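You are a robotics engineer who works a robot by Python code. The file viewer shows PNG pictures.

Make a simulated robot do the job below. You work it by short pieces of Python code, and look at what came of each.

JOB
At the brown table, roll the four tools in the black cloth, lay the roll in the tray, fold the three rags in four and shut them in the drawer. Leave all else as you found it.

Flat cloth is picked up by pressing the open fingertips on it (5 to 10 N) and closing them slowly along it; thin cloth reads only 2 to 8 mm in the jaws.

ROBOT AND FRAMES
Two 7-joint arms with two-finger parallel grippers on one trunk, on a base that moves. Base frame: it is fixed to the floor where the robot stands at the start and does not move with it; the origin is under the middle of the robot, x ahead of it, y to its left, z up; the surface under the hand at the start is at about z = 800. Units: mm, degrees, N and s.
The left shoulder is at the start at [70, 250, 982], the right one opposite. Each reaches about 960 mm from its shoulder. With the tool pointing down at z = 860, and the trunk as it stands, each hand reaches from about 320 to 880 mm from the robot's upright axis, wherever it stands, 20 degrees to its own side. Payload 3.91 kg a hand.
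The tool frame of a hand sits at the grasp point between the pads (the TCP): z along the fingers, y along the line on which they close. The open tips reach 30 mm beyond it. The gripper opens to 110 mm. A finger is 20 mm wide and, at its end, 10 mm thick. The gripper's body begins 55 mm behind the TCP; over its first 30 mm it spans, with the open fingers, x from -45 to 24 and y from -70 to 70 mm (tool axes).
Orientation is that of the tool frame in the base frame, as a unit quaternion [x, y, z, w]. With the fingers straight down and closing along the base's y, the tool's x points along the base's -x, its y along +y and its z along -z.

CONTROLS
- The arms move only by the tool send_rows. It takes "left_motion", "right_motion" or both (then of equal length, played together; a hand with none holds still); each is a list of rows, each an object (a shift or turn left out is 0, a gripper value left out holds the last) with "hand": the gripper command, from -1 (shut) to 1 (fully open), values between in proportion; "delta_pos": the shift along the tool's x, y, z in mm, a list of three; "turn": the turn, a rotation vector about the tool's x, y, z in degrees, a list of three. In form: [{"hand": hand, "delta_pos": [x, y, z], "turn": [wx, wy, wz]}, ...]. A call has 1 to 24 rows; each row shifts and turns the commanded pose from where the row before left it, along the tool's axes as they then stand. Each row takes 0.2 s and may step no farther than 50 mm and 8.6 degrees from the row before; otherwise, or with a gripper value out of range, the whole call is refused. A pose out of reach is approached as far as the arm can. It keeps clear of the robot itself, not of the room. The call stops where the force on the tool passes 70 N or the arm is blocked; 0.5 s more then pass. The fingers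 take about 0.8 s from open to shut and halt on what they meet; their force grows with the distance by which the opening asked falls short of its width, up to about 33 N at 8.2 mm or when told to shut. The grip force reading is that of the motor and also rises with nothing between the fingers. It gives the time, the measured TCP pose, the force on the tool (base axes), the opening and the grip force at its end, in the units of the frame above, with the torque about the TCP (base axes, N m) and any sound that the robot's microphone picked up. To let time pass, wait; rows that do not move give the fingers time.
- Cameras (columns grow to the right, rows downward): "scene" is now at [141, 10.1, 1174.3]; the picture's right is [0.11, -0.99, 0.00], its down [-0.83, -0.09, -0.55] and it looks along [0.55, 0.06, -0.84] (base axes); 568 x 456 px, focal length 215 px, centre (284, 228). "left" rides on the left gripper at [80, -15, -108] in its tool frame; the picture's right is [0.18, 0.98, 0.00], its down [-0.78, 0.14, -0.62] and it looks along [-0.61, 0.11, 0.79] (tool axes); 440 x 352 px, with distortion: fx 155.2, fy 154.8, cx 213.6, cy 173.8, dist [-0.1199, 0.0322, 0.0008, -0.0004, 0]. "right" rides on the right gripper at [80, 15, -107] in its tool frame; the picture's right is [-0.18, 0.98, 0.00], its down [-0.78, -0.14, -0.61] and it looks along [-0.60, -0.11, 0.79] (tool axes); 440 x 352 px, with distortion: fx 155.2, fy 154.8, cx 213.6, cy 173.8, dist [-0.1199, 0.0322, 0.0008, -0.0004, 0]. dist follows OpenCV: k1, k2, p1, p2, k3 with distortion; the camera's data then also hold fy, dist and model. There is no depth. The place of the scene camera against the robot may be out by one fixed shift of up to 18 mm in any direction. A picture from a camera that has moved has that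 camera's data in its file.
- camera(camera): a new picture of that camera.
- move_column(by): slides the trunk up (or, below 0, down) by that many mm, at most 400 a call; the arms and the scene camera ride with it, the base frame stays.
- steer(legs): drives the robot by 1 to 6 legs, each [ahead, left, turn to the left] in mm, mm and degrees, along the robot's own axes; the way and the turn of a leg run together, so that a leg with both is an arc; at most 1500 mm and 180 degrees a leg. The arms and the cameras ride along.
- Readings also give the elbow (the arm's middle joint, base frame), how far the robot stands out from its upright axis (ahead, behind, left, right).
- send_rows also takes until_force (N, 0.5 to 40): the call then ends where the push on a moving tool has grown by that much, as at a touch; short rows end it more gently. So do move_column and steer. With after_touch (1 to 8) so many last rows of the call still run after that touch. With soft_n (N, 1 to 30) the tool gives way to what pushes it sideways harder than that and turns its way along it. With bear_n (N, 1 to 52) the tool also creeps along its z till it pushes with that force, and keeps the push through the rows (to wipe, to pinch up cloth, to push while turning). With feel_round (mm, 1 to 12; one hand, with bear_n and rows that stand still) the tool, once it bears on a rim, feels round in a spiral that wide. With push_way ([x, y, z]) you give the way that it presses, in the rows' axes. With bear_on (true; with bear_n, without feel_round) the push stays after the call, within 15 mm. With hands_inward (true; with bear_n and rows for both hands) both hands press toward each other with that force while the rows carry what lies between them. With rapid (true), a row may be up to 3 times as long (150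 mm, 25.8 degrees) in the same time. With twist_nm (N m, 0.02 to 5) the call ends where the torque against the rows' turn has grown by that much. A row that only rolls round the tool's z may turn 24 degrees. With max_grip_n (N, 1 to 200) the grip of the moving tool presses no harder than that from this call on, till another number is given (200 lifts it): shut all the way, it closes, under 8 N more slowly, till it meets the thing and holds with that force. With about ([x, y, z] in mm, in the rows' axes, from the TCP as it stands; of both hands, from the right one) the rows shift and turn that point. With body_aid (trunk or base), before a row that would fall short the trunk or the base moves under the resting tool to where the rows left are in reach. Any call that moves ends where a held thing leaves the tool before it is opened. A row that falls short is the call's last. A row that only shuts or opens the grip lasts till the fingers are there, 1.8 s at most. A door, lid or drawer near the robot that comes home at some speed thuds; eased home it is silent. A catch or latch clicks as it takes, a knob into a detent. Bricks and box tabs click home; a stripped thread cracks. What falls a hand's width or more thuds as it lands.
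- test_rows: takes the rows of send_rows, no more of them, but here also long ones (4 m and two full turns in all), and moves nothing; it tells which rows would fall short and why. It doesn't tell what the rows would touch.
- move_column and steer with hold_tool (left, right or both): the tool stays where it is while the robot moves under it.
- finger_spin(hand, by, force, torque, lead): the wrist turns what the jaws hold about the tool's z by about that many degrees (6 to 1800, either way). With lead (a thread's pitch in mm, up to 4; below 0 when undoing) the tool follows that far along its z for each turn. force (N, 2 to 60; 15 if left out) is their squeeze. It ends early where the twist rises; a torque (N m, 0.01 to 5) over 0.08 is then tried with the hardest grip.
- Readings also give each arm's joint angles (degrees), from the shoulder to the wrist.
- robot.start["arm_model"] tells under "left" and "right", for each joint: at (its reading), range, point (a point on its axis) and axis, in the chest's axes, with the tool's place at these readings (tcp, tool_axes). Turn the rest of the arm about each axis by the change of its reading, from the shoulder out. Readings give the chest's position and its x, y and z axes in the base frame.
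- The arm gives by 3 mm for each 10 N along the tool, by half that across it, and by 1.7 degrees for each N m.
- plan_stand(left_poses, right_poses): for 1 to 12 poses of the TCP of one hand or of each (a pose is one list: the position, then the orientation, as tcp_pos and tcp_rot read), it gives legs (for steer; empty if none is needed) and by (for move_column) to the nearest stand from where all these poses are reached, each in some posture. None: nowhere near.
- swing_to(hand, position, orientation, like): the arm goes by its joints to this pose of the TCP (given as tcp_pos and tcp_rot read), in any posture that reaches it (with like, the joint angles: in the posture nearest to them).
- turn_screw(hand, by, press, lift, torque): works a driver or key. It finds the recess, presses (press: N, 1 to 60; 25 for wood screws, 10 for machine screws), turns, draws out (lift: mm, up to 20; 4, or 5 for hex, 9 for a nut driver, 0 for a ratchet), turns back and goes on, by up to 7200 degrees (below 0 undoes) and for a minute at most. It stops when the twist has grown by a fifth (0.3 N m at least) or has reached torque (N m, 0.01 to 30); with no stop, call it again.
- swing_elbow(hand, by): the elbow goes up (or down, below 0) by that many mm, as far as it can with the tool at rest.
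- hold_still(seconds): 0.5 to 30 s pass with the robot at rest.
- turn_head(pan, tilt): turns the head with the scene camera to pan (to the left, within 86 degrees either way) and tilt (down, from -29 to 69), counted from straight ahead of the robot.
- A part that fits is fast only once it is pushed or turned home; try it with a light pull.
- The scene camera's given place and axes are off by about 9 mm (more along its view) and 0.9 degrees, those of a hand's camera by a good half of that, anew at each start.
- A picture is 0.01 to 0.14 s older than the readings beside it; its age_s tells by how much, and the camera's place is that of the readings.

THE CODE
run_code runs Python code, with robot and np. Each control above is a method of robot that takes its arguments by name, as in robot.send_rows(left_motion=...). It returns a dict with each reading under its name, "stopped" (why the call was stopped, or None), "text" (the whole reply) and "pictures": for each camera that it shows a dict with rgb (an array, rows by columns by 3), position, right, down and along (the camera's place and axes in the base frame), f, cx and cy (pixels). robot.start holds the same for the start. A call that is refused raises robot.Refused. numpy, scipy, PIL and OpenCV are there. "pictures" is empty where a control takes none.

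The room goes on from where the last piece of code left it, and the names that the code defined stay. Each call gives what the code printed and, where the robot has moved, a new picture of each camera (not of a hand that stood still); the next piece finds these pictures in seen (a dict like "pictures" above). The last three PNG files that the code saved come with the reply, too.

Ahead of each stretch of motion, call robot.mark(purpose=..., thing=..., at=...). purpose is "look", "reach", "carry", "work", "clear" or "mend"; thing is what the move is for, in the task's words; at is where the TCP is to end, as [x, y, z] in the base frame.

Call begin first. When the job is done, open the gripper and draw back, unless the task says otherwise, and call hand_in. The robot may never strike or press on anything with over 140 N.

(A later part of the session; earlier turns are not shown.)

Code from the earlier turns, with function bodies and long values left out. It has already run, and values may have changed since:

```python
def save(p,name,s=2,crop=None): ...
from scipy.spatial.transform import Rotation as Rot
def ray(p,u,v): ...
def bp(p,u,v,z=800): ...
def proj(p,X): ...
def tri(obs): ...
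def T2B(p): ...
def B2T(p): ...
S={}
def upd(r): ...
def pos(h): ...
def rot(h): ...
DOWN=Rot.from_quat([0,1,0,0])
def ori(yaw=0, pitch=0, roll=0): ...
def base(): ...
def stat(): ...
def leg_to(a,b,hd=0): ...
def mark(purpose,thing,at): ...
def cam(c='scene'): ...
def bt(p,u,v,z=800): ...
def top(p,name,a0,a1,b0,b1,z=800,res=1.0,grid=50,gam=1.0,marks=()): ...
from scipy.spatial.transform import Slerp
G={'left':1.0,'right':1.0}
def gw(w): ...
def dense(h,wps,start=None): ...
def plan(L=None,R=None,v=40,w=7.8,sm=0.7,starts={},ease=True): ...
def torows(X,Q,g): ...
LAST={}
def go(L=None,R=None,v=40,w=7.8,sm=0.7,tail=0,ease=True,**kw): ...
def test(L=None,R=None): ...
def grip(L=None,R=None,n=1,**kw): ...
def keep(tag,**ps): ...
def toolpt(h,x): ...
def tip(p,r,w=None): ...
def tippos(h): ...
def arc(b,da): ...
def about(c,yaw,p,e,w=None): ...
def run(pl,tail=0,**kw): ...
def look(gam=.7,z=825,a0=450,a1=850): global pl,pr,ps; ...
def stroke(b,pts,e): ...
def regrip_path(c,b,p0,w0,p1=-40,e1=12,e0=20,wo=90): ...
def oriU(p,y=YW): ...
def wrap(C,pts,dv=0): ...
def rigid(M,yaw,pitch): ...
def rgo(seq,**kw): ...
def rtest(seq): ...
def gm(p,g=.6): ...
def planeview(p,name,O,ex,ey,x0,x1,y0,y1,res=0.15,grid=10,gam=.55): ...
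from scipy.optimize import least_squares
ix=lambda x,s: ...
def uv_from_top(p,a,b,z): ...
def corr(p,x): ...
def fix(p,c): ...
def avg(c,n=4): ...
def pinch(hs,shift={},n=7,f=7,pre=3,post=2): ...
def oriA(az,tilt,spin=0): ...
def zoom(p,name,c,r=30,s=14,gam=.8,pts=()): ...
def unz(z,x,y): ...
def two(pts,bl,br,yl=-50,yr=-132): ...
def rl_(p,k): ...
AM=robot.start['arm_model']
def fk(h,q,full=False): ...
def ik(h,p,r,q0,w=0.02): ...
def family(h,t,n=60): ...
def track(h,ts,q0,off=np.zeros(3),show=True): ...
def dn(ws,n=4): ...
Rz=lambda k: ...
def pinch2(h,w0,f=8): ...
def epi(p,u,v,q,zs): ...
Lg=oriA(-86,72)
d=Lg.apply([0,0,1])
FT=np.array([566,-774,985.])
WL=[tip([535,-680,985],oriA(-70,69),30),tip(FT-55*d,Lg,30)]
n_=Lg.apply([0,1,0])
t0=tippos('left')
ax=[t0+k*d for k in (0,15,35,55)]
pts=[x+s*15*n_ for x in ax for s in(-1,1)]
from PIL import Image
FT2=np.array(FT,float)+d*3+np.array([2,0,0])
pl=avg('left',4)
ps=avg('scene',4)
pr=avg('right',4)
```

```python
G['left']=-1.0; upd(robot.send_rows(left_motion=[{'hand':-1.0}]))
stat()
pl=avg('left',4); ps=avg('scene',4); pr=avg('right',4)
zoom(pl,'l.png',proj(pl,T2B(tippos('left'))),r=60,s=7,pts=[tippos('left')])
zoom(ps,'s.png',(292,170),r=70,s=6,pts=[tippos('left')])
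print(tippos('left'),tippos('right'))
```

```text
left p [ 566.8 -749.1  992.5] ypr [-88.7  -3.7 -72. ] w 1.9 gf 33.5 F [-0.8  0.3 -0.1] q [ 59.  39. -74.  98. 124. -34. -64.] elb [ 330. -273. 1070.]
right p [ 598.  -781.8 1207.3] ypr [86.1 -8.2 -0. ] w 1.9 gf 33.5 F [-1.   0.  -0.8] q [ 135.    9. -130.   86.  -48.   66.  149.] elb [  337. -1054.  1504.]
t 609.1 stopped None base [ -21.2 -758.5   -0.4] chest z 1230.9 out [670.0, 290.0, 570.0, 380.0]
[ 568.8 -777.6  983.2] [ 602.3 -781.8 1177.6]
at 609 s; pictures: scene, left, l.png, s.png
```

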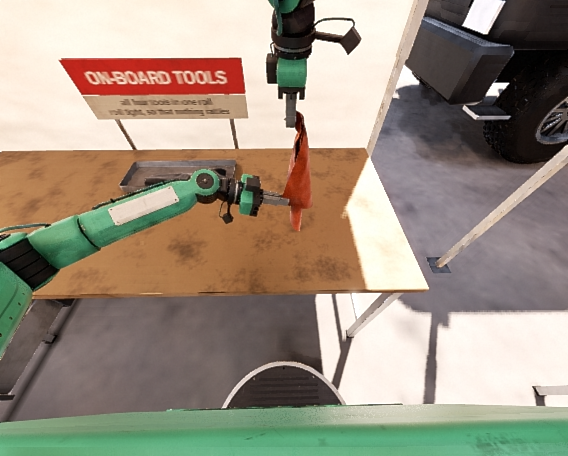

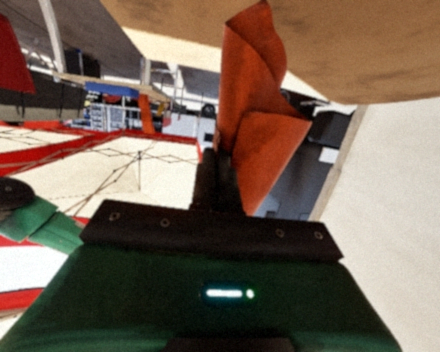

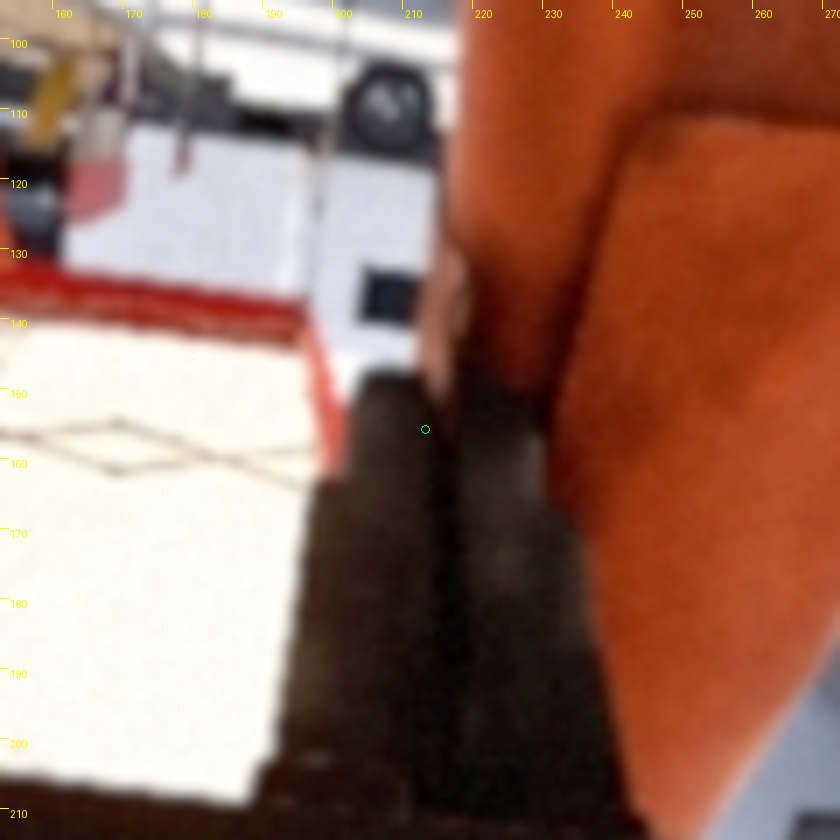

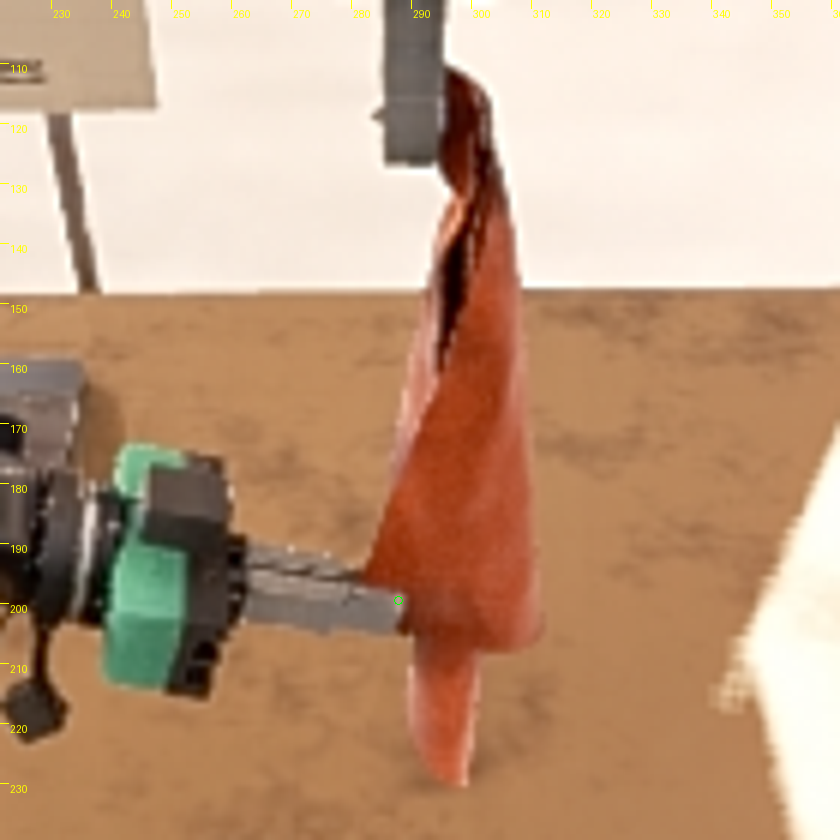

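```python
for h in('right',):
    for k in AM[h]: print(k,np.round(np.array(AM[h][k],float),2).tolist())
pr=avg('right',6); zoom(pr,'r.png',(215,135),r=45,s=10,gam=.7)
print(LAST['r']['text'])
```

```text
at [89.0, 40.25, -79.62, 131.44, -83.95, 97.7, -88.36]
range [[-66.0, 170.0], [-23.0, 147.0], [-147.0, 147.0], [2.0, 144.0], [-164.0, 164.0], [-115.0, 115.0], [-172.0, 172.0]]
point [[66.6, -174.8, 0.5], [66.6, -250.4, 0.4], [158.2, -328.0, -0.9], [384.7, -493.9, -0.5], [401.4, -376.4, 17.7], [394.7, -127.2, 51.9], [394.7, -127.1, -3.1]]
axis [[0.0, -1.0, -0.0], [-0.01, 0.0, -1.0], [0.76, -0.65, -0.01], [-0.1, -0.14, 0.99], [-0.03, 0.99, 0.14], [-1.0, -0.03, -0.0], [0.0, 0.0, -1.0]]
slides [0.0, 0.0, 0.0, 0.0, 0.0, 0.0, 0.0]
tcp [394.8, -126.8, -138.1]
tool_axes [[-1.0, 0.0, -0.0], [0.0, 1.0, 0.0], [0.0, 0.0, -1.0]]
time: 608.5
left_tcp_pos: [246.3, -906.0, 992.6]
left_tcp_rot: [0.655, 0.476, -0.475, 0.344]
left_ft_force: [-0.7, 0.5, -0.1]
left_ft_torque: [-0.04, -0.02, 0.1]
left_grip_width: 30.6
left_gripper_force: 0.0
left_joint angles: [58.9, 39.2, -74.0, 98.3, 124.2, -34.0, -63.6]
left_elbow: [204.0, -375.0, 1070.0]
right_tcp_pos: [263.1, -948.4, 1207.6]
right_tcp_rot: [-0.53, 0.845, -0.058, 0.042]
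right_ft_force: [-0.9, 0.4, -0.9]
right_ft_torque: [-0.08, -0.14, 0.06]
right_grip_width: 1.9
right_gripper_force: 32.7
right_joint angles: [135.1, 8.6, -129.8, 86.3, -47.5, 66.0, 148.7]
right_elbow: [-80.8, -1104.0, 1503.7]
left joints allow a turn about the tool's z of: [120.0, -260.0]
trunk travel left (down, up): [-666.0, 274.0]
robot x, y, heading: [-302.6, -695.8, -22.3]
stands out: [670.0, 290.0, 570.0, 380.0]
chest position: [-298.2, -696.8, 1230.9]
chest axes: [[0.9262, -0.3771, -0.0041], [0.3771, 0.9262, -0.0008], [0.0041, -0.0008, 1.0]]
head pan, tilt: [-0.1, 52.0]
at 609 s; pictures: r.png
```

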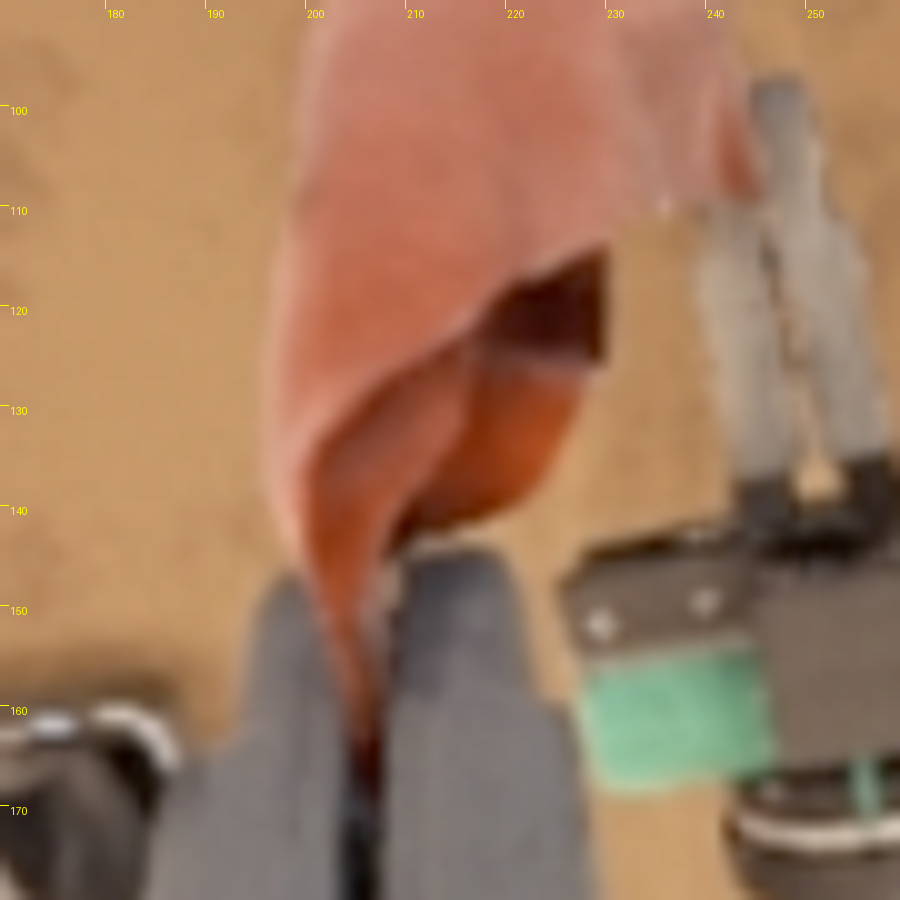

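```python
import time
def tst(h,ws):
    P,Q,g=dense(h,ws); rows=torows(np.array(P),Q,g)
    return robot.test_rows(**{h+'_motion':rows})
def axrot(z0,z1):
    c=np.cross(z0,z1);n=np.linalg.norm(c)
    return Rot.from_rotvec(c/n*np.arctan2(n,z0@z1)) if n>1e-9 else Rot.identity()
def pathR(tilt,az,p1,yaw1=-450,n=16,skew=0):
    p0=tippos('right');ws=[]
    for s in np.arange(1,n+1)/n:
        t=tilt*np.sin(np.pi*s); a=az+skew*(s-0.5)
        v=np.array([0.143*(1-s),0,0])+np.radians(t)*np.array([np.cos(np.radians(a)),np.sin(np.radians(a)),0])
        m=np.linalg.norm(v); z=np.r_[np.sin(m)*v[:2]/max(m,1e-9),-np.cos(m)]
        r=axrot(np.array([0,0,-1.]),z)*ori(-274+(yaw1+274)*s)
        ws.append(tip(p0+(np.array(p1)-p0)*s,r))
    return ws
t0=time.time()
r=tst('right',pathR(0,0,[600,-900,1105]));print(r['text'],r.keys(),time.time()-t0)
r=tst('right',pathR(50,45,[600,-900,1105]));print(r['text'],time.time()-t0)
```

```text
right hand would fall short: row 4, 5, 6, 7, 8, 9, 10, 11, 12, 13, 14, 15, 16 (row 4: joint 3, 7 at its end (1 is at the shoulder); short by 4.0 mm and 6.0 degrees; another posture of the arm reaches the last pose; with body_aid the robot looks for a place from which the rows are in reach) dict_keys(['stopped', 'text', 'right hand would fall short', 'pictures']) 0.23106765747070312
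right hand would fall short: row 3, 4, 5, 6, 7, 8, 9, 10, 11, 12, 13, 14, 15, 16 (row 3: joint 3, 7 at its end (1 is at the shoulder); short by 5.0 mm and 4.0 degrees; another posture of the arm reaches the last pose; with body_aid the robot looks for a place from which the rows are in reach) 0.44477128982543945
at 609 s; pictures: scene
```

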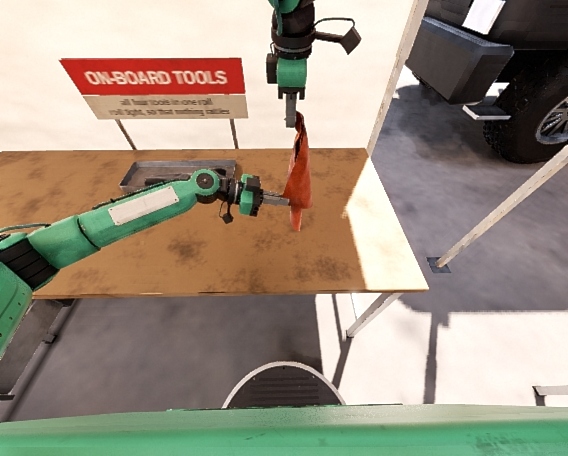

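```python
q0=np.array(S['right_joint angles'],float)
def fktip(h,q):
    P,R=fk(h,q);return P+R.apply([0,0,30]),R
offR=tippos('right')-fktip('right',q0)[0]; dR=rot('right')*fk('right',q0)[1].inv()
print(offR,dR.as_rotvec(degrees=True))
lo,hi=np.array(AM['right']['range']).T
def jpath(wr,ps,w=0.3):
    q=q0.copy();out=[];qs=[]
    for x,p in zip(wr,ps):
        qp=q[:4].copy()
        def e(y): return np.r_[fktip('right',np.r_[y,x])[0]+offR-p,w*(y-qp)*0.1,0.2*np.maximum(0,20-np.minimum(y-lo[:4],hi[:4]-y))]
        y=least_squares(e,qp,bounds=(lo[:4],hi[:4])).x;q=np.r_[y,x];qs.append(q)
        P,R=fktip('right',q);out.append(tip(P+offR,dR*R))
    return out,np.array(qs)
def mk(keys,p1,n=24):
    K=np.array([q0[4:]]+keys,float);t=np.r_[0,np.cumsum(np.abs(np.diff(K,axis=0)).max(1))];t/=t[-1]
    s=np.arange(1,n+1)/n
    wr=np.stack([np.interp(s,t,K[:,k]) for k in range(3)],1)
    p0=tippos('right');ps=[p0+(np.array(p1)-p0)*x for x in s]
    return jpath(wr,ps)
for keys in ([[125,-55,140]],[[-40,-15,120],[125,-25,125],[125,-55,140]],[[-30,0,110],[110,-15,110],[125,-55,140]],[[-40,15,120],[125,-15,125],[125,-55,140]],[[-40,-30,120],[125,-35,125],[125,-55,140]]):
    ws,qs=mk(keys,[600,-900,1105])
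    print(keys,qs[-1].round(),(ws[-1][1]*DOWN.inv()).as_euler('zyx',degrees=True).round(),'max tilt',max(np.degrees(np.arccos(-w[1].apply([0,0,1])[2])) for w in ws).round())
    print('  ',tst('right',ws)['text'][:260])
```

```text
[ 2.9  0.8 -2.8] [0.  0.2 0.1]
[[125, -55, 140]] [ 119.   42. -119.   99.  125.  -55.  140.] [-95.  -5.  26.] max tilt 73.0
   every row is in reach
[[-40, -15, 120], [125, -25, 125], [125, -55, 140]] [ 119.   41. -120.   99.  125.  -55.  140.] [-95.  -5.  26.] max tilt 78.0
   every row is in reach
[[-30, 0, 110], [110, -15, 110], [125, -55, 140]] [ 120.   41. -120.   99.  125.  -55.  140.] [-95.  -5.  25.] max tilt 69.0
   right hand would fall short: row 20, 21, 22, 23, 24 (row 20: joint 3, 7 at its end (1 is at the shoulder); short by 7.0 mm and 11.0 degrees; another posture of the arm reaches the last pose; with body_aid the robot looks for a place from which the rows are in 
[[-40, 15, 120], [125, -15, 125], [125, -55, 140]] [ 119.   41. -120.   99.  125.  -55.  140.] [-95.  -5.  26.] max tilt 70.0
   right hand would fall short: row 19, 20, 21, 22, 23, 24 (row 19: joint 3, 7 at its end (1 is at the shoulder); short by 5.0 mm and 9.0 degrees; another posture of the arm reaches the last pose; with body_aid the robot looks for a place from which the rows are 
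[[-40, -30, 120], [125, -35, 125], [125, -55, 140]] [ 118.   42. -118.   99.  125.  -55.  140.] [-96.  -5.  27.] max tilt 85.0
   every row is in reach
at 609 s; pictures: scene
```

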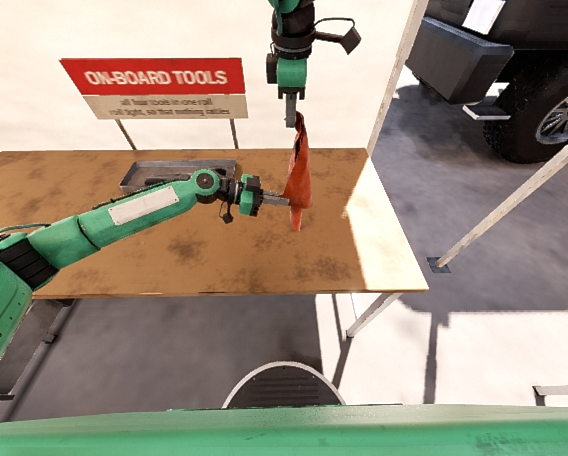

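```python
Rf=ori(-88,0,-8); pf=np.array([600,-905,1112.])
qf,e=ik('right',tip(pf-offR,Rf)[0],Rf,np.array([119,42,-119,99,125,-80,140.]));print(qf.round(),e)
def build(keys,n=40,pw=(0,.45,1),PR=None):
    K=np.array([q0[4:]]+keys,float)
    # arc length by tool turn
    ss=np.linspace(0,1,121);t=np.r_[0,np.cumsum(np.abs(np.diff(K,axis=0)).max(1))];t/=t[-1]
    W=np.stack([np.interp(ss,t,K[:,k]) for k in range(3)],1)
    from scipy.ndimage import gaussian_filter1d as gf
    E=np.r_[2*W[0]-W[20:0:-1],W,2*W[-1]-W[-2:-22:-1]];W=gf(E,5,axis=0)[20:-20]
    Rr=[fk('right',np.r_[q0[:4],w])[1] for w in W]
    al=np.r_[0,np.cumsum([(a.inv()*b).magnitude() for a,b in zip(Rr[:-1],Rr[1:])])];al/=al[-1]
    s=np.arange(1,n+1)/n
    wr=np.stack([np.interp(s,al,W[:,k]) for k in range(3)],1)
    PR=np.array([tippos('right'),[603,-835,1168],pf]) if PR is None else PR
    ps=np.stack([np.interp(s,pw,PR[:,k]) for k in range(3)],1)
    return jpath(wr,ps)
def turnsum(ws):
    R=[rot('right')]+[w[1] for w in ws];return [np.degrees((a.inv()*b).magnitude()) for a,b in zip(R[:-1],R[1:])]
for keys in ([list(qf[4:])],[[-30,-15,125],[115,-25,125],list(qf[4:])],[[-30,-25,125],[115,-30,125],list(qf[4:])],[[-10,-15,125],[90,-30,125],list(qf[4:])],[[0,-10,130],list(qf[4:])],[[-10,-20,125],list(qf[4:])]):
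    ws,qs=build(keys,24)
    print(keys,qs[-1].round(),(ws[-1][1]*DOWN.inv()).as_euler('zyx',degrees=True).round(),'max tilt',max(np.degrees(np.arccos(-w[1].apply([0,0,1])[2])) for w in ws).round(),'turn',np.sum(turnsum(ws)).round())
    res=[]
    for dv in ([0,0,0],[8,0,0],[-8,0,0],[0,8,0],[0,-8,0],[0,0,8],[0,0,-8]):
        w2=[tip(w[0]+w[1].apply([0,0,30]),Rot.from_rotvec(np.radians(dv)*np.sin(np.pi*(i+1)/24))*w[1]) for i,w in enumerate(ws)]
        res.append('every' in tst('right',w2)['text'])
    print('  ',res)
```

```text
[ 121.   24. -121.   90.  115.  -82.  143.] 0.0018307627332350043
[[np.float64(114.80294530998977), np.float64(-81.83494686659608), np.float64(142.98389034120243)]] [ 117.   29. -115.   90.  115.  -82.  143.] [-89.   2.  -1.] max tilt 71.0 turn 226.0
   [True, True, True, True, True, True, True]
[[-30, -15, 125], [115, -25, 125], [np.float64(114.80294530998977), np.float64(-81.83494686659608), np.float64(142.98389034120243)]] [ 118.   29. -115.   90.  115.  -82.  143.] [-89.   2.  -1.] max tilt 75.0 turn 266.0
   [True, True, True, True, True, False, True]
[[-30, -25, 125], [115, -30, 125], [np.float64(114.80294530998977), np.float64(-81.83494686659608), np.float64(142.98389034120243)]] [ 117.   29. -114.   90.  115.  -82.  143.] [-89.   2.  -0.] max tilt 79.0 turn 266.0
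   [True, True, True, True, True, True, True]
[[-10, -15, 125], [90, -30, 125], [np.float64(114.80294530998977), np.float64(-81.83494686659608), np.float64(142.98389034120243)]] [ 118.   28. -115.   90.  115.  -82.  143.] [-89.   2.  -1.] max tilt 73.0 turn 240.0
   [True, True, True, True, True, True, True]
[[0, -10, 130], [np.float64(114.80294530998977), np.float64(-81.83494686659608), np.float64(142.98389034120243)]] [ 118.   28. -115.   90.  115.  -82.  143.] [-89.   2.  -2.] max tilt 71.0 turn 226.0
   [True, True, True, True, True, True, True]
[[-10, -20, 125], [np.float64(114.80294530998977), np.float64(-81.83494686659608), np.float64(142.98389034120243)]] [ 118.   28. -115.   90.  115.  -82.  143.] [-89.   2.  -1.] max tilt 75.0 turn 232.0
   [True, True, True, True, True, True, True]
at 609 s; pictures: scene
```

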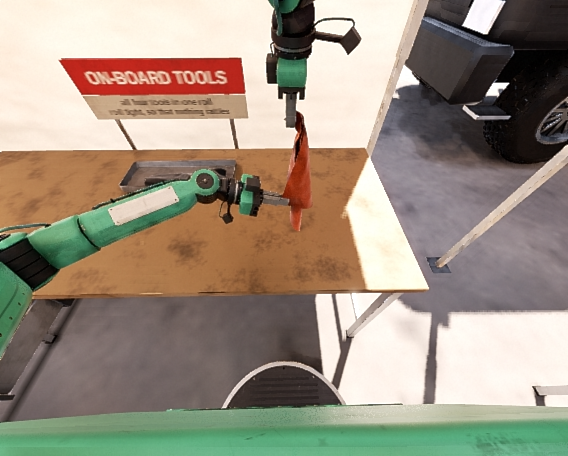

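```python
n=34
ws,qs=build([[-10,-20,125],list(qf[4:])],n)
corr=(Rf*ws[-1][1].inv()).as_rotvec()
TR=[w[0]+w[1].apply([0,0,30]) for w in ws]
ws=[tip(t,Rot.from_rotvec(corr*np.clip(((i+1)/n-.55)/.45,0,1))*w[1]) for i,(t,w) in enumerate(zip(TR,ws))]
s=np.arange(1,n+1)/n
PL=np.array([tippos('left'),[575,-715,1030],[585,-665,1088],[600,-660,1112]])
TL=np.stack([np.interp(s,[0,.22,.5,1],PL[:,k]) for k in range(3)],1)
sl=Slerp([0,1],Rot.concatenate([rot('left'),ori(-88,0,0)]))
wl=[tip(t,sl(min(1,x/0.8))) for t,x in zip(TL,s)]
print(np.linalg.norm(TL-np.array(TR),axis=1).round(),np.max(turnsum(ws)).round(1),qs[:,5].round())
def pk(h,ws): 
    P,Q,g=dense(h,ws);return (np.array(P),Rot.concatenate(Q),np.array(g))
k=17
rl=torows(*pk('left',wl));rr=torows(*pk('right',ws))
t=robot.test_rows(left_motion=rl[:24],right_motion=rr[:24])['text'];print(t)
if 'every row' in t and np.max(turnsum(ws))<8.5:
    mark('work','orange rag',ws[-1][0])
    run({'left':pk('left',wl[:k]),'right':pk('right',ws[:k])})
    stat()
    t=tst('right',ws[k:])['text'];print(t)
    if 'every row' in t and not S['stopped'] and np.linalg.norm(pos('right')-ws[k-1][0])<6:
        run({'left':pk('left',wl[k:]),'right':pk('right',ws[k:])},tail=2)
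        stat()
ps=avg('scene',4);zoom(ps,'s.png',(284,190),r=110,s=4)
```

```text
[191. 186. 181. 177. 175. 173. 172. 172. 172. 172. 173. 175. 178. 181.
 185. 188. 192. 194. 197. 199. 201. 204. 207. 210. 213. 216. 219. 222.
 226. 230. 233. 237. 241. 245.] 12.4 [ 60.  53.  46.  40.  33.  26.  20.  13.   6.  -1.  -8. -14. -20. -24.
 -27. -30. -33. -36. -38. -41. -44. -47. -50. -53. -55. -58. -61. -64.
 -67. -70. -73. -76. -79. -82.]
every row is in reach
Traceback (most recent call last):
  File "code178", line 25, in <module>
    ps=avg('scene',4);zoom(ps,'s.png',(284,190),r=110,s=4)
  File "code53", line 22, in avg
    q=[cam(c) for _ in range(n)];p=dict(q[0]);p['rgb']=np.mean([x['rgb'] for x in q],0).astype(np.uint8);return fix(p,c)
                                                                                                                ~~~^^^^^
  File "code53", line 18, in fix
    if c=='scene': return corr(p,XS)
                          ~~~~^^^^^^
TypeError: 'numpy.ndarray' object is not callable
at 609 s; pictures: scene
```

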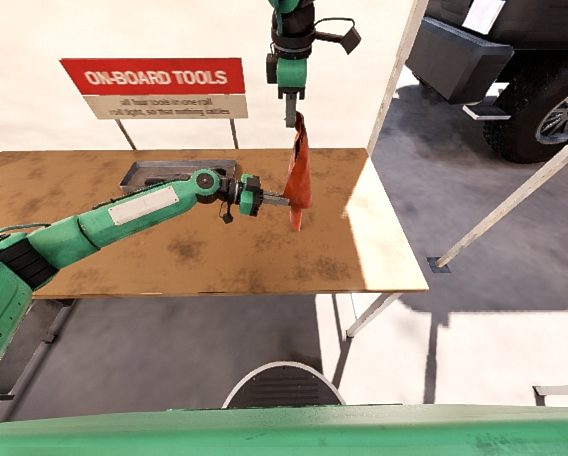

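```python
import linecache,ast
defs={}
for k_ in sorted([k for k in linecache.cache if k.startswith('code')],key=lambda x:int(x[4:])):
    src=''.join(linecache.getlines(k_))
    try: tr=ast.parse(src)
    except Exception: continue
    for nd in tr.body:
        if isinstance(nd,ast.FunctionDef): defs[nd.name]=(k_,ast.get_source_segment(src,nd))
bad=[k for k in defs if not callable(globals().get(k))]
print(bad); print([ (k,v[0]) for k,v in defs.items()])
for k_ in bad: print(defs[k_][1])
print(np.round(turnsum(ws),1))
```

```text
['corr', 'res']
[('save', 'code1'), ('ray', 'code3'), ('bp', 'code3'), ('proj', 'code3'), ('tri', 'code3'), ('T2B', 'code4'), ('B2T', 'code4'), ('upd', 'code4'), ('pos', 'code4'), ('rot', 'code4'), ('ori', 'code4'), ('base', 'code4'), ('stat', 'code4'), ('leg_to', 'code4'), ('mark', 'code4'), ('cam', 'code4'), ('bt', 'code4'), ('top', 'code6'), ('gw', 'code7'), ('dense', 'code7'), ('plan', 'code7'), ('torows', 'code7'), ('run', 'code23'), ('go', 'code7'), ('test', 'code7'), ('grip', 'code7'), ('keep', 'code9'), ('toolpt', 'code9'), ('tip', 'code17'), ('tippos', 'code17'), ('pinch', 'code58'), ('arc', 'code19'), ('about', 'code21'), ('look', 'code24'), ('stroke', 'code24'), ('regrip_path', 'code25'), ('oriU', 'code30'), ('wrap', 'code30'), ('rigid', 'code35'), ('rgo', 'code35'), ('rtest', 'code35'), ('avg', 'code53'), ('gm', 'code39'), ('planeview', 'code47'), ('uv_from_top', 'code53'), ('corr', 'code53'), ('res', 'code53'), ('fix', 'code53'), ('oriA', 'code61'), ('zoom', 'code62'), ('unz', 'code62'), ('two', 'code67'), ('rl_', 'code68'), ('fk', 'code73'), ('ik', 'code73'), ('family', 'code74'), ('track', 'code75'), ('dn', 'code83'), ('pinch2', 'code154'), ('epi', 'code157'), ('tst', 'code175'), ('axrot', 'code175'), ('pathR', 'code175'), ('fktip',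 'code176'), ('jpath', 'code176'), ('mk', 'code176'), ('build', 'code177'), ('turnsum', 'code177'), ('pk', 'code178')]
[12.4  8.8  8.5  8.2  7.9  7.5  7.   6.5  6.   5.6  5.3  5.2  5.4  5.8
  5.9  6.   5.9  5.8  5.7  5.5  5.5  5.6  5.7  5.8  6.   6.2  6.4  6.7
  7.   7.3  7.6  7.9  8.2  8.4]
at 609 s; pictures: none, as the robot has not moved
```

```python
exec(defs['corr'][1])
def resample(paths,n):
    D={h:pk(h,w) for h,w in paths.items()}
    dd=np.max([[max(np.degrees((Q[i].inv()*Q[i+1]).magnitude())/7.5,np.linalg.norm(P[i+1]-P[i])/40) for i in range(len(P)-1)] for P,Q,g in D.values()],0)
    t=np.r_[0,np.cumsum(dd)];t/=t[-1]
    sp=np.ones(n);sp[0]=sp[-1]=.5;s=np.r_[0,np.cumsum(sp)];s=np.clip(s/s[-1],0,1)[1:]
    return {h:[(np.array([np.interp(x,t,P[:,k]) for k in range(3)]),Slerp(t,Q)(x),None) for x in s] for h,(P,Q,g) in D.items()}
W=resample({'left':wl,'right':ws},32);wl2,ws2=W['left'],W['right']
print(np.max(turnsum(ws2)))
k=18
t=robot.test_rows(left_motion=torows(*pk('left',wl2))[:24],right_motion=torows(*pk('right',ws2))[:24])['text'];print(t)
if 'every row' in t and np.max(turnsum(ws2))<8.4:
    mark('work','orange rag',ws2[-1][0])
    run({'left':pk('left',wl2[:k]),'right':pk('right',ws2[:k])})
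    stat()
    t=tst('right',ws2[k:])['text'];print(t)
    if 'every row' in t and not S['stopped'] and np.linalg.norm(pos('right')-ws2[k-1][0])<6:
        go(L=wl2[k:],R=ws2[k:],sm=0,tail=2)
        stat()
ps=avg('scene',4);zoom(ps,'s.png',(284,190),r=110,s=4)
```

```text
7.3933491163465375
every row is in reach
left p [ 584.7 -654.3 1118.8] ypr [-87.8  -1.1 -21.4] w 1.9 gf 32.9 F [-0.6  0.2 -0.5] q [ 99.  39. -93.  98. 108. -73. -29.] elb [ 371. -277. 1282.]
right p [ 578.4 -862.6 1169.6] ypr [ 16.9 -51.1  47.7] w 1.9 gf 33.2 F [-0.8  0.4  0. ] q [ 127.   41. -130.  126.   24.  -37.  138.] elb [  301. -1263.  1408.]
t 614.2 stopped None base [ -21.2 -758.5   -0.4] chest z 1230.0 out [660.0, 290.0, 550.0, 590.0]
every row is in reach
left p [ 600.5 -659.6 1142.1] ypr [-88.1  -0.1  -0.2] w 1.9 gf 33.1 F [-0.8  0.2 -0.4] q [107.  28. -98.  90. 104. -89. -27.] elb [ 399. -343. 1331.]
right p [ 600.3 -900.9 1142.5] ypr [-87.8   0.1  -8.1] w 1.9 gf 33.2 F [-0.7  0.1 -0.7] q [ 123.   23. -123.   90.  116.  -81.  142.] elb [  367. -1152.  1425.]
t 617.8 stopped None base [ -21.2 -758.5   -0.4] chest z 1230.0 out [680.0, 290.0, 490.0, 480.0]
at 619 s; pictures: scene, right, left, s.png
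```

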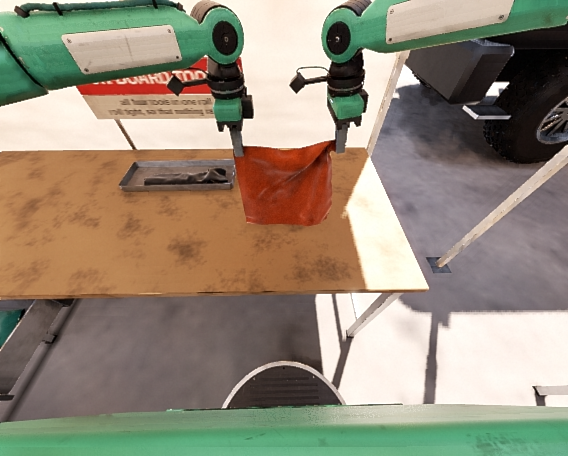

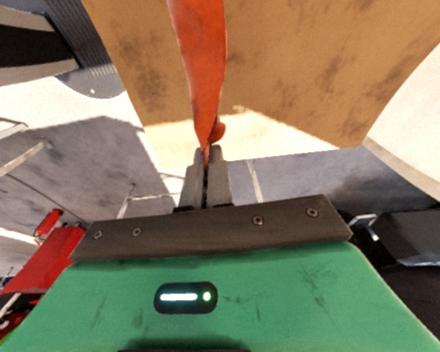

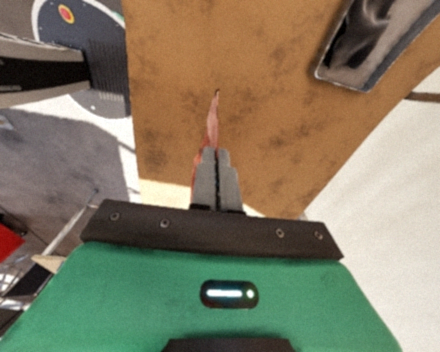

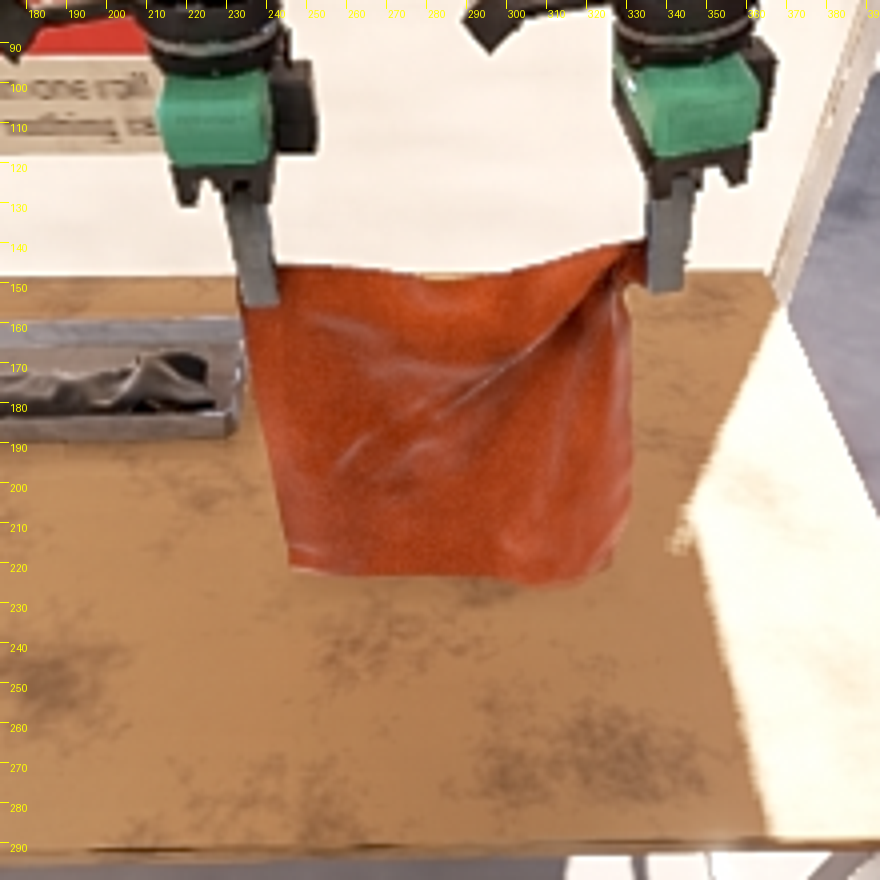

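```python
BL,BR=-636,-908
def two2(pts,rr=-30,yl=-88,yr=-90,dz=0):
    return [tip([a,BL,z],ori(yl,p)) for a,z,p in pts],[tip([a,BR,z+dz],Rot.from_euler('y',p,degrees=True)*ori(yr,0,rr)) for a,z,p in pts]
L,R=two2([(715,1100,0),(711,1078,0),(668,1056,0),(622,1032,-3),(530,948,-15),(440,864,-25),(461,885,-15),(521,886,5),(581,855,25),(620,816,35)])
test(L,R)
for x in track('right',R,S['right_joint angles']): print(x)
mark('work','orange rag',R[0][0])
go(L=L[:1],R=R[:1],v=22,w=5,tail=3,until_force=None) if False else go(L=L[:1],R=R[:1],v=22,w=5,tail=3)
stat()
ps=avg('scene',4);planeview(ps,'s.png',[715,-600,0],[0,-1,0],[0,0,1],0,360,780,1160,res=.45,grid=20,gam=.8)
```

```text
right hand would fall short: row 6, 7, 8 (row 6: joint 6, 7 at its end (1 is at the shoulder); short by 124.0 mm and 10.0 degrees; another posture of the arm reaches the last pose; with body_aid the robot looks for a place from which the rows are in reach)
(0, 17, array([ 110.,    4., -124.,   55.,  103.,  -98.,  132.]))
(0, 18, array([ 109.,    5., -123.,   57.,  101.,  -97.,  134.]))
(0, 20, array([ 110.,    9., -123.,   70.,  102.,  -95.,  142.]))
(0, 19, array([ 111.,   13., -123.,   84.,   99.,  -91.,  153.]))
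(2, 0, array([  78.,   25.,  -91.,  107.,   59., -115.,  172.]))
(45, 0, array([  54.,   31.,  -85.,  119.,   29., -115.,  172.]))
(30, 0, array([  65.,   28.,  -89.,  114.,   48., -115.,  172.]))
(0, 7, array([  94.,   17., -119.,   94.,   89.,  -92.,  165.]))
(0, 17, array([  89.,    7., -124.,   63.,  105.,  -98.,  136.]))
(0, 7, array([  76.,   -5., -122.,   28.,  101., -108.,  113.]))
left p [ 714.6 -635.1 1131.2] ypr [-88.1  -0.2   0.1] w 1.9 gf 33.0 F [-0.6 -0.1 -0.4] q [103.  19. -99.  63. 102. -91. -45.] elb [ 424. -396. 1313.]
right p [ 714.7 -892.6 1125.3] ypr [-90.2  -0.1 -30. ] w 1.9 gf 33.1 F [-0.4  0.2 -0.5] q [ 112.    4. -127.   57.  106.  -96.  132.] elb [  422. -1021.  1371.]
t 622.4 stopped None base [ -21.2 -758.5   -0.4] chest z 1231.1 out [800.0, 290.0, 440.0, 350.0]
at 624 s; pictures: scene, right, left, s.png
```

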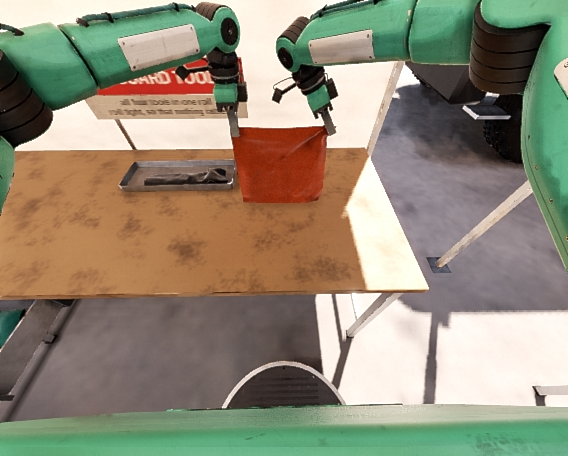

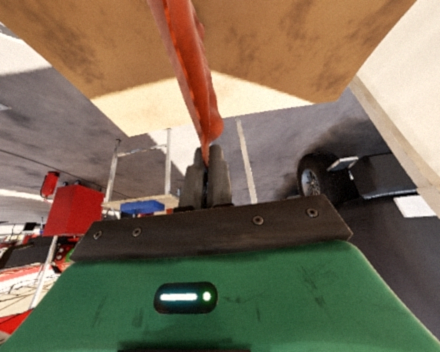

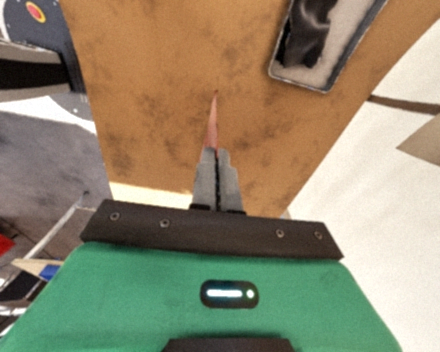

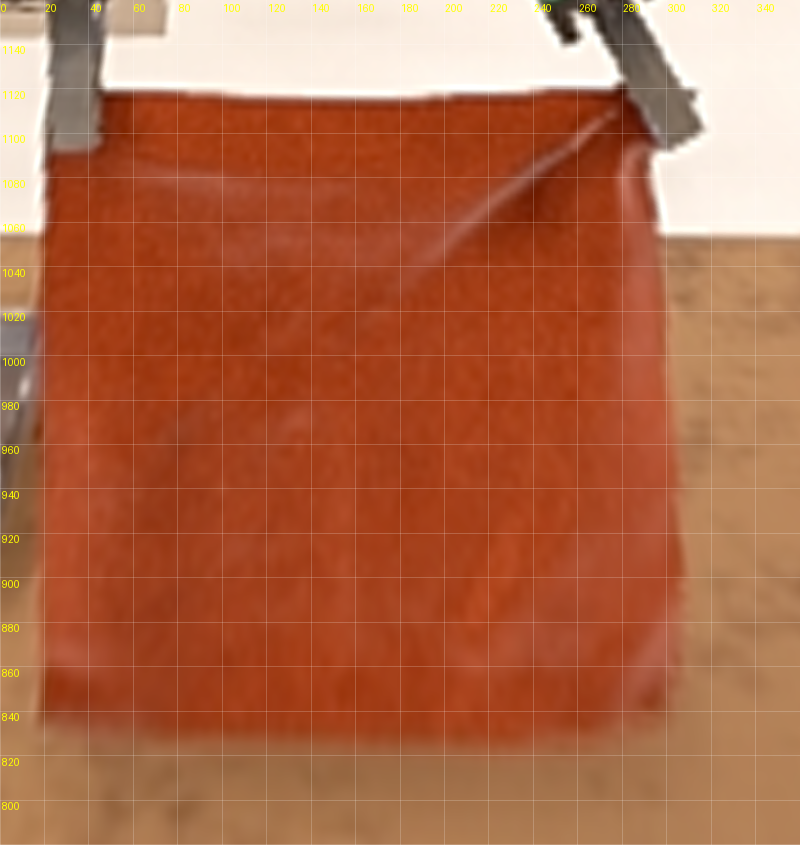

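```python
BL,BR=-636,-910
def two3(pts):
    return [tip([a,BL,z],ori(-88,p)) for a,z,p,rr,yr in pts],[tip([a,BR,z+1],Rot.from_euler('y',p,degrees=True)*ori(yr,0,rr)) for a,z,p,rr,yr in pts]
for nr in [(-30,-90,0),(-25,-85,-5),(-22,-82,-8),(-20,-80,-10),(-20,-75,-15)]:
    rr,yr,pp=nr
    pts=[(711,1078,0,-30,-90),(668,1056,0,-30,-90),(622,1032,0,-28,-88),(535,950,pp*.7,rr,yr),(466,888,pp,rr,yr),(526,886,8,rr,yr),(586,855,22,-26,-88),(624,817,32,-28,-90)]
    L,R=two3(pts)
    print(nr);test(L,R)
    print([ (x[0],x[1]) for x in track('right',R,S['right_joint angles'])],track('right',R,S['right_joint angles'])[4][2])
pr=avg('right',6);zoom(pr,'r.png',(205,110),r=55,s=8,gam=.8)
```

```text
(-30, -90, 0)
every row is in reach
[(0, 18), (0, 20), (0, 24), (0, 6), (9, 0), (0, 11), (0, 21), (0, 11)] [ 116.   -1. -147.  106.  108.  -62.  172.]
(-25, -85, -5)
every row is in reach
[(0, 18), (0, 20), (0, 24), (0, 8), (0, 0), (0, 17), (0, 21), (0, 11)] [  79.   28. -100.  112.   68. -105.  172.]
(-22, -82, -8)
every row is in reach
[(0, 18), (0, 20), (0, 24), (0, 10), (0, 0), (0, 20), (0, 21), (0, 11)] [  83.   29. -104.  115.   68.  -99.  172.]
(-20, -80, -10)
every row is in reach
[(0, 18), (0, 20), (0, 24), (0, 11), (0, 1), (0, 23), (0, 21), (0, 11)] [  84.   30. -106.  116.   67.  -96.  171.]
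(-20, -75, -15)
every row is in reach
[(0, 18), (0, 20), (0, 24), (0, 13), (0, 3), (0, 27), (0, 21), (0, 11)] [  81.   30. -104.  119.   60.  -98.  169.]
at 624 s; pictures: scene, r.png
```

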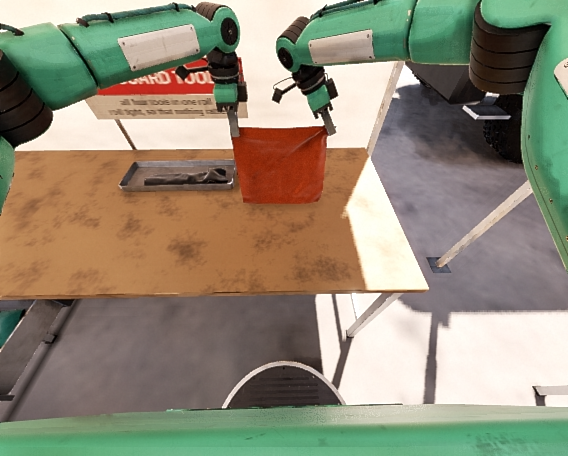

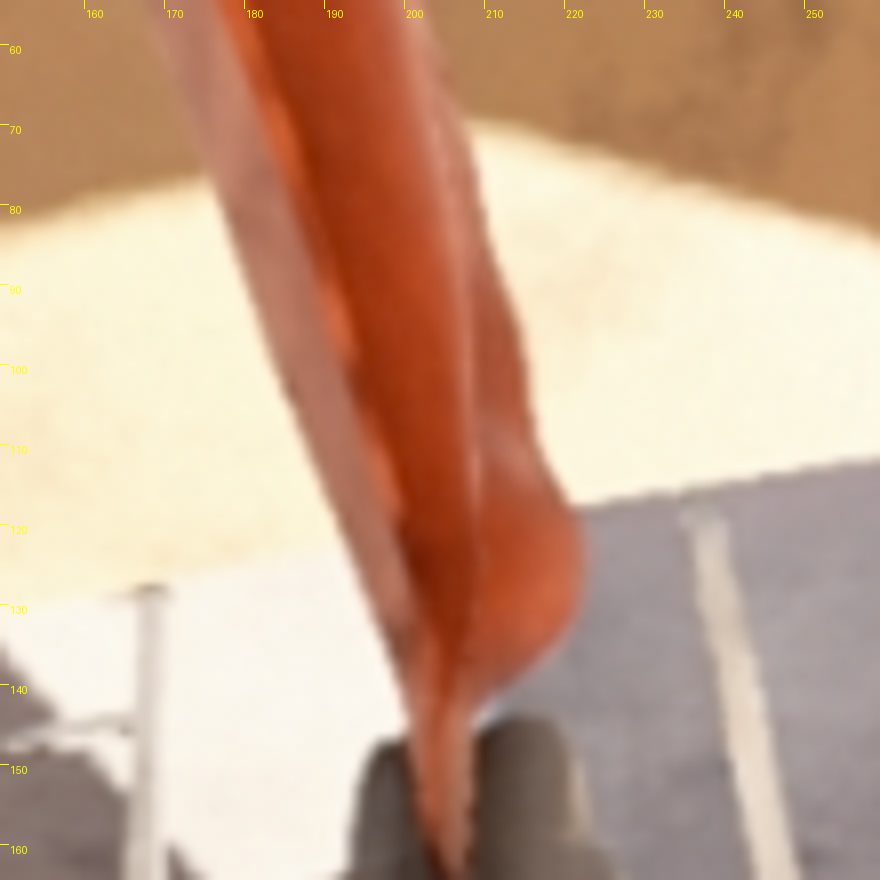

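```python
pl=avg('left',6);pr=avg('right',6);ps=avg('scene',6)
pts=[[715,b,830] for b in(-620,-700,-800,-900)]+[[715,-620,z] for z in (900,1000)]+[[715,-905,z] for z in (900,1000)]
zoom(pl,'l.png',(213,115),r=40,s=10,gam=.8,pts=pts)
zoom(pr,'r.png',(195,90),r=75,s=6,gam=.8,pts=pts)
zoom(ps,'s.png',(281,190),r=48,s=10,gam=.8,pts=pts)
```

```text
at 624 s; pictures: l.png, r.png, s.png
```

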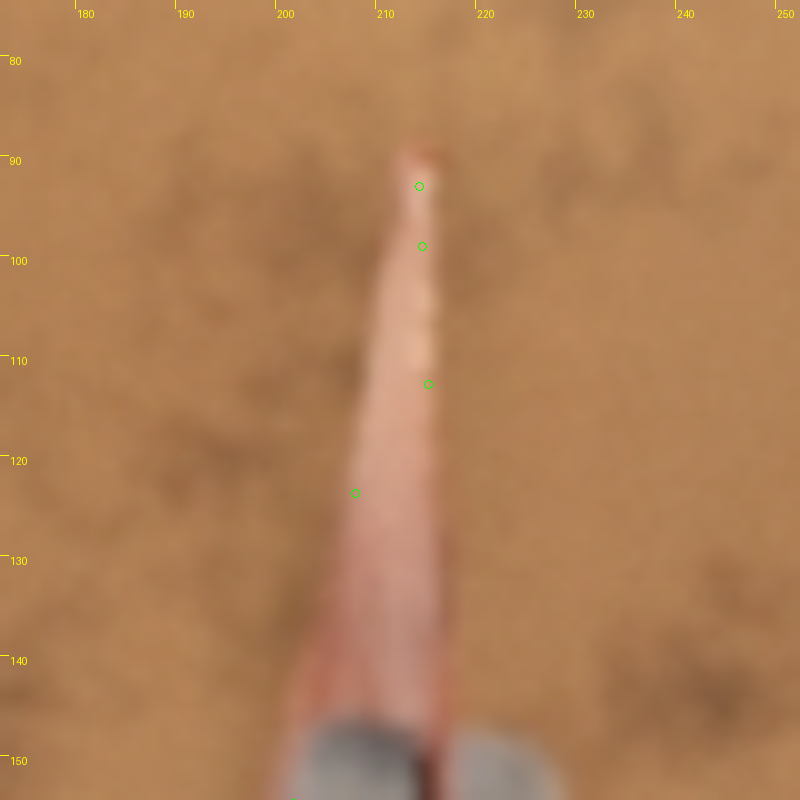

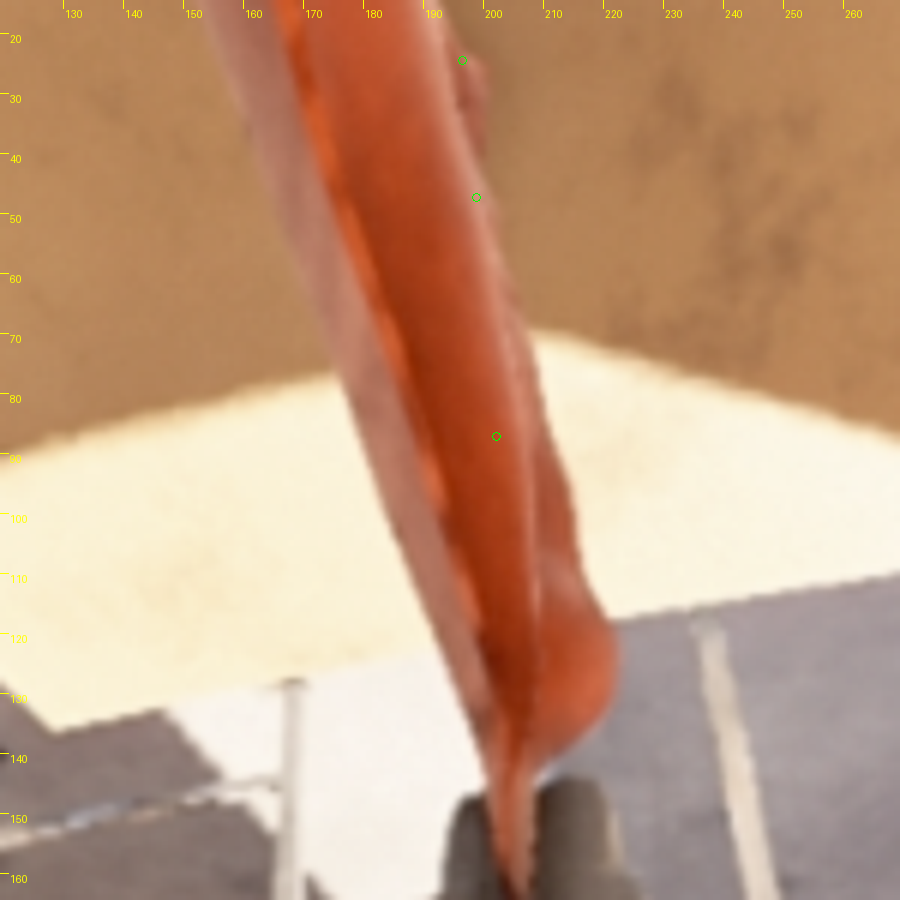

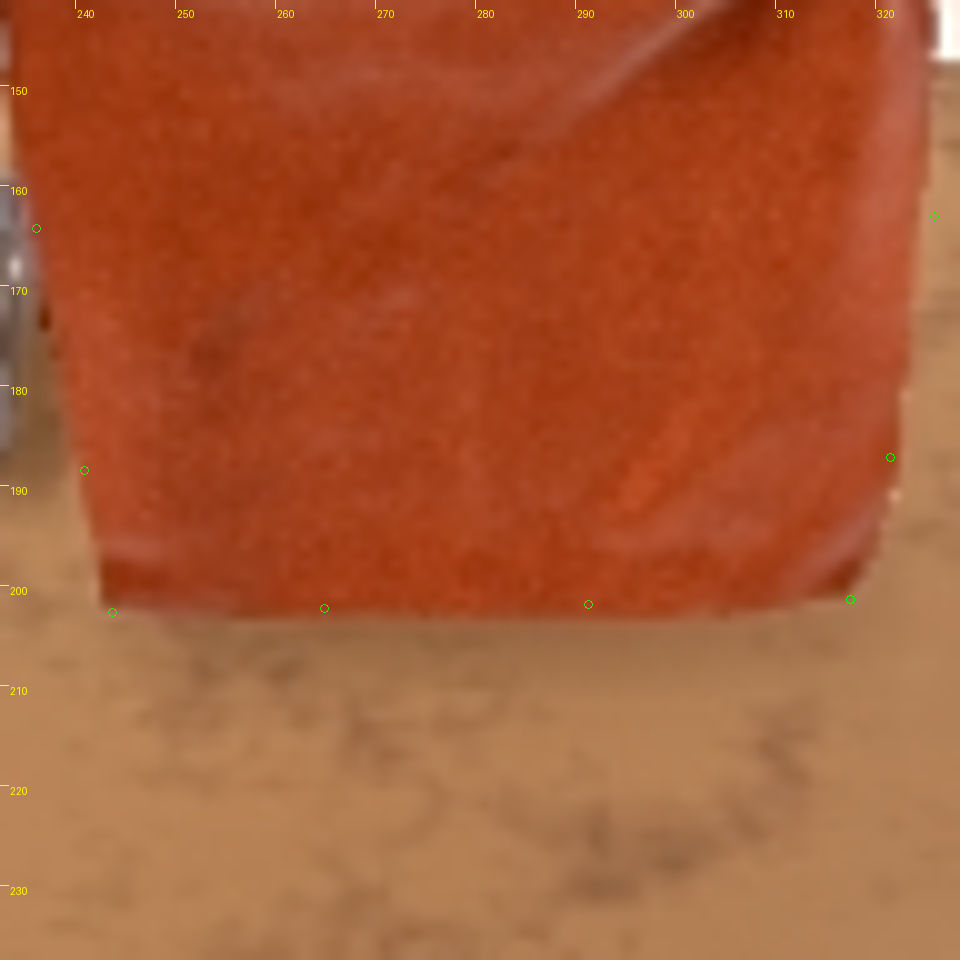

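```python
rr,yr,pp=(-22,-82,-8)
pts=[(711,1078,0,-30,-90),(668,1056,0,-30,-90),(622,1032,0,-28,-88),(535,950,pp*.7,rr,yr),(468,888,pp,rr,yr)]
L,R=two3(pts)
mark('work','orange rag',R[-1][0])
go(L=L,R=R,v=20,tail=2)
stat()
ps=avg('scene',6);top(ps,'s.png',380,760,-980,-560,z=802,res=.5,grid=20,gam=.8)
```

```text
left p [ 464.3 -635.8  917.5] ypr [-87.8  -7.9   0.1] w 1.9 gf 33.5 F [-0.8 -0.7 -0.2] q [  92.   36. -113.  120.   72.  -70.    0.] elb [ 385. -291. 1234.]
right p [ 464.4 -899.   917. ] ypr [-84.9  -7.1 -22.3] w 1.9 gf 33.1 F [-0.7  0.7 -0.6] q [  86.   28. -107.  114.   70.  -96.  172.] elb [  407. -1181.  1197.]
t 628.9 stopped None base [ -21.2 -758.5   -0.4] chest z 1229.8 out [540.0, 290.0, 550.0, 500.0]
at 629 s; pictures: scene, right, left, s.png
```

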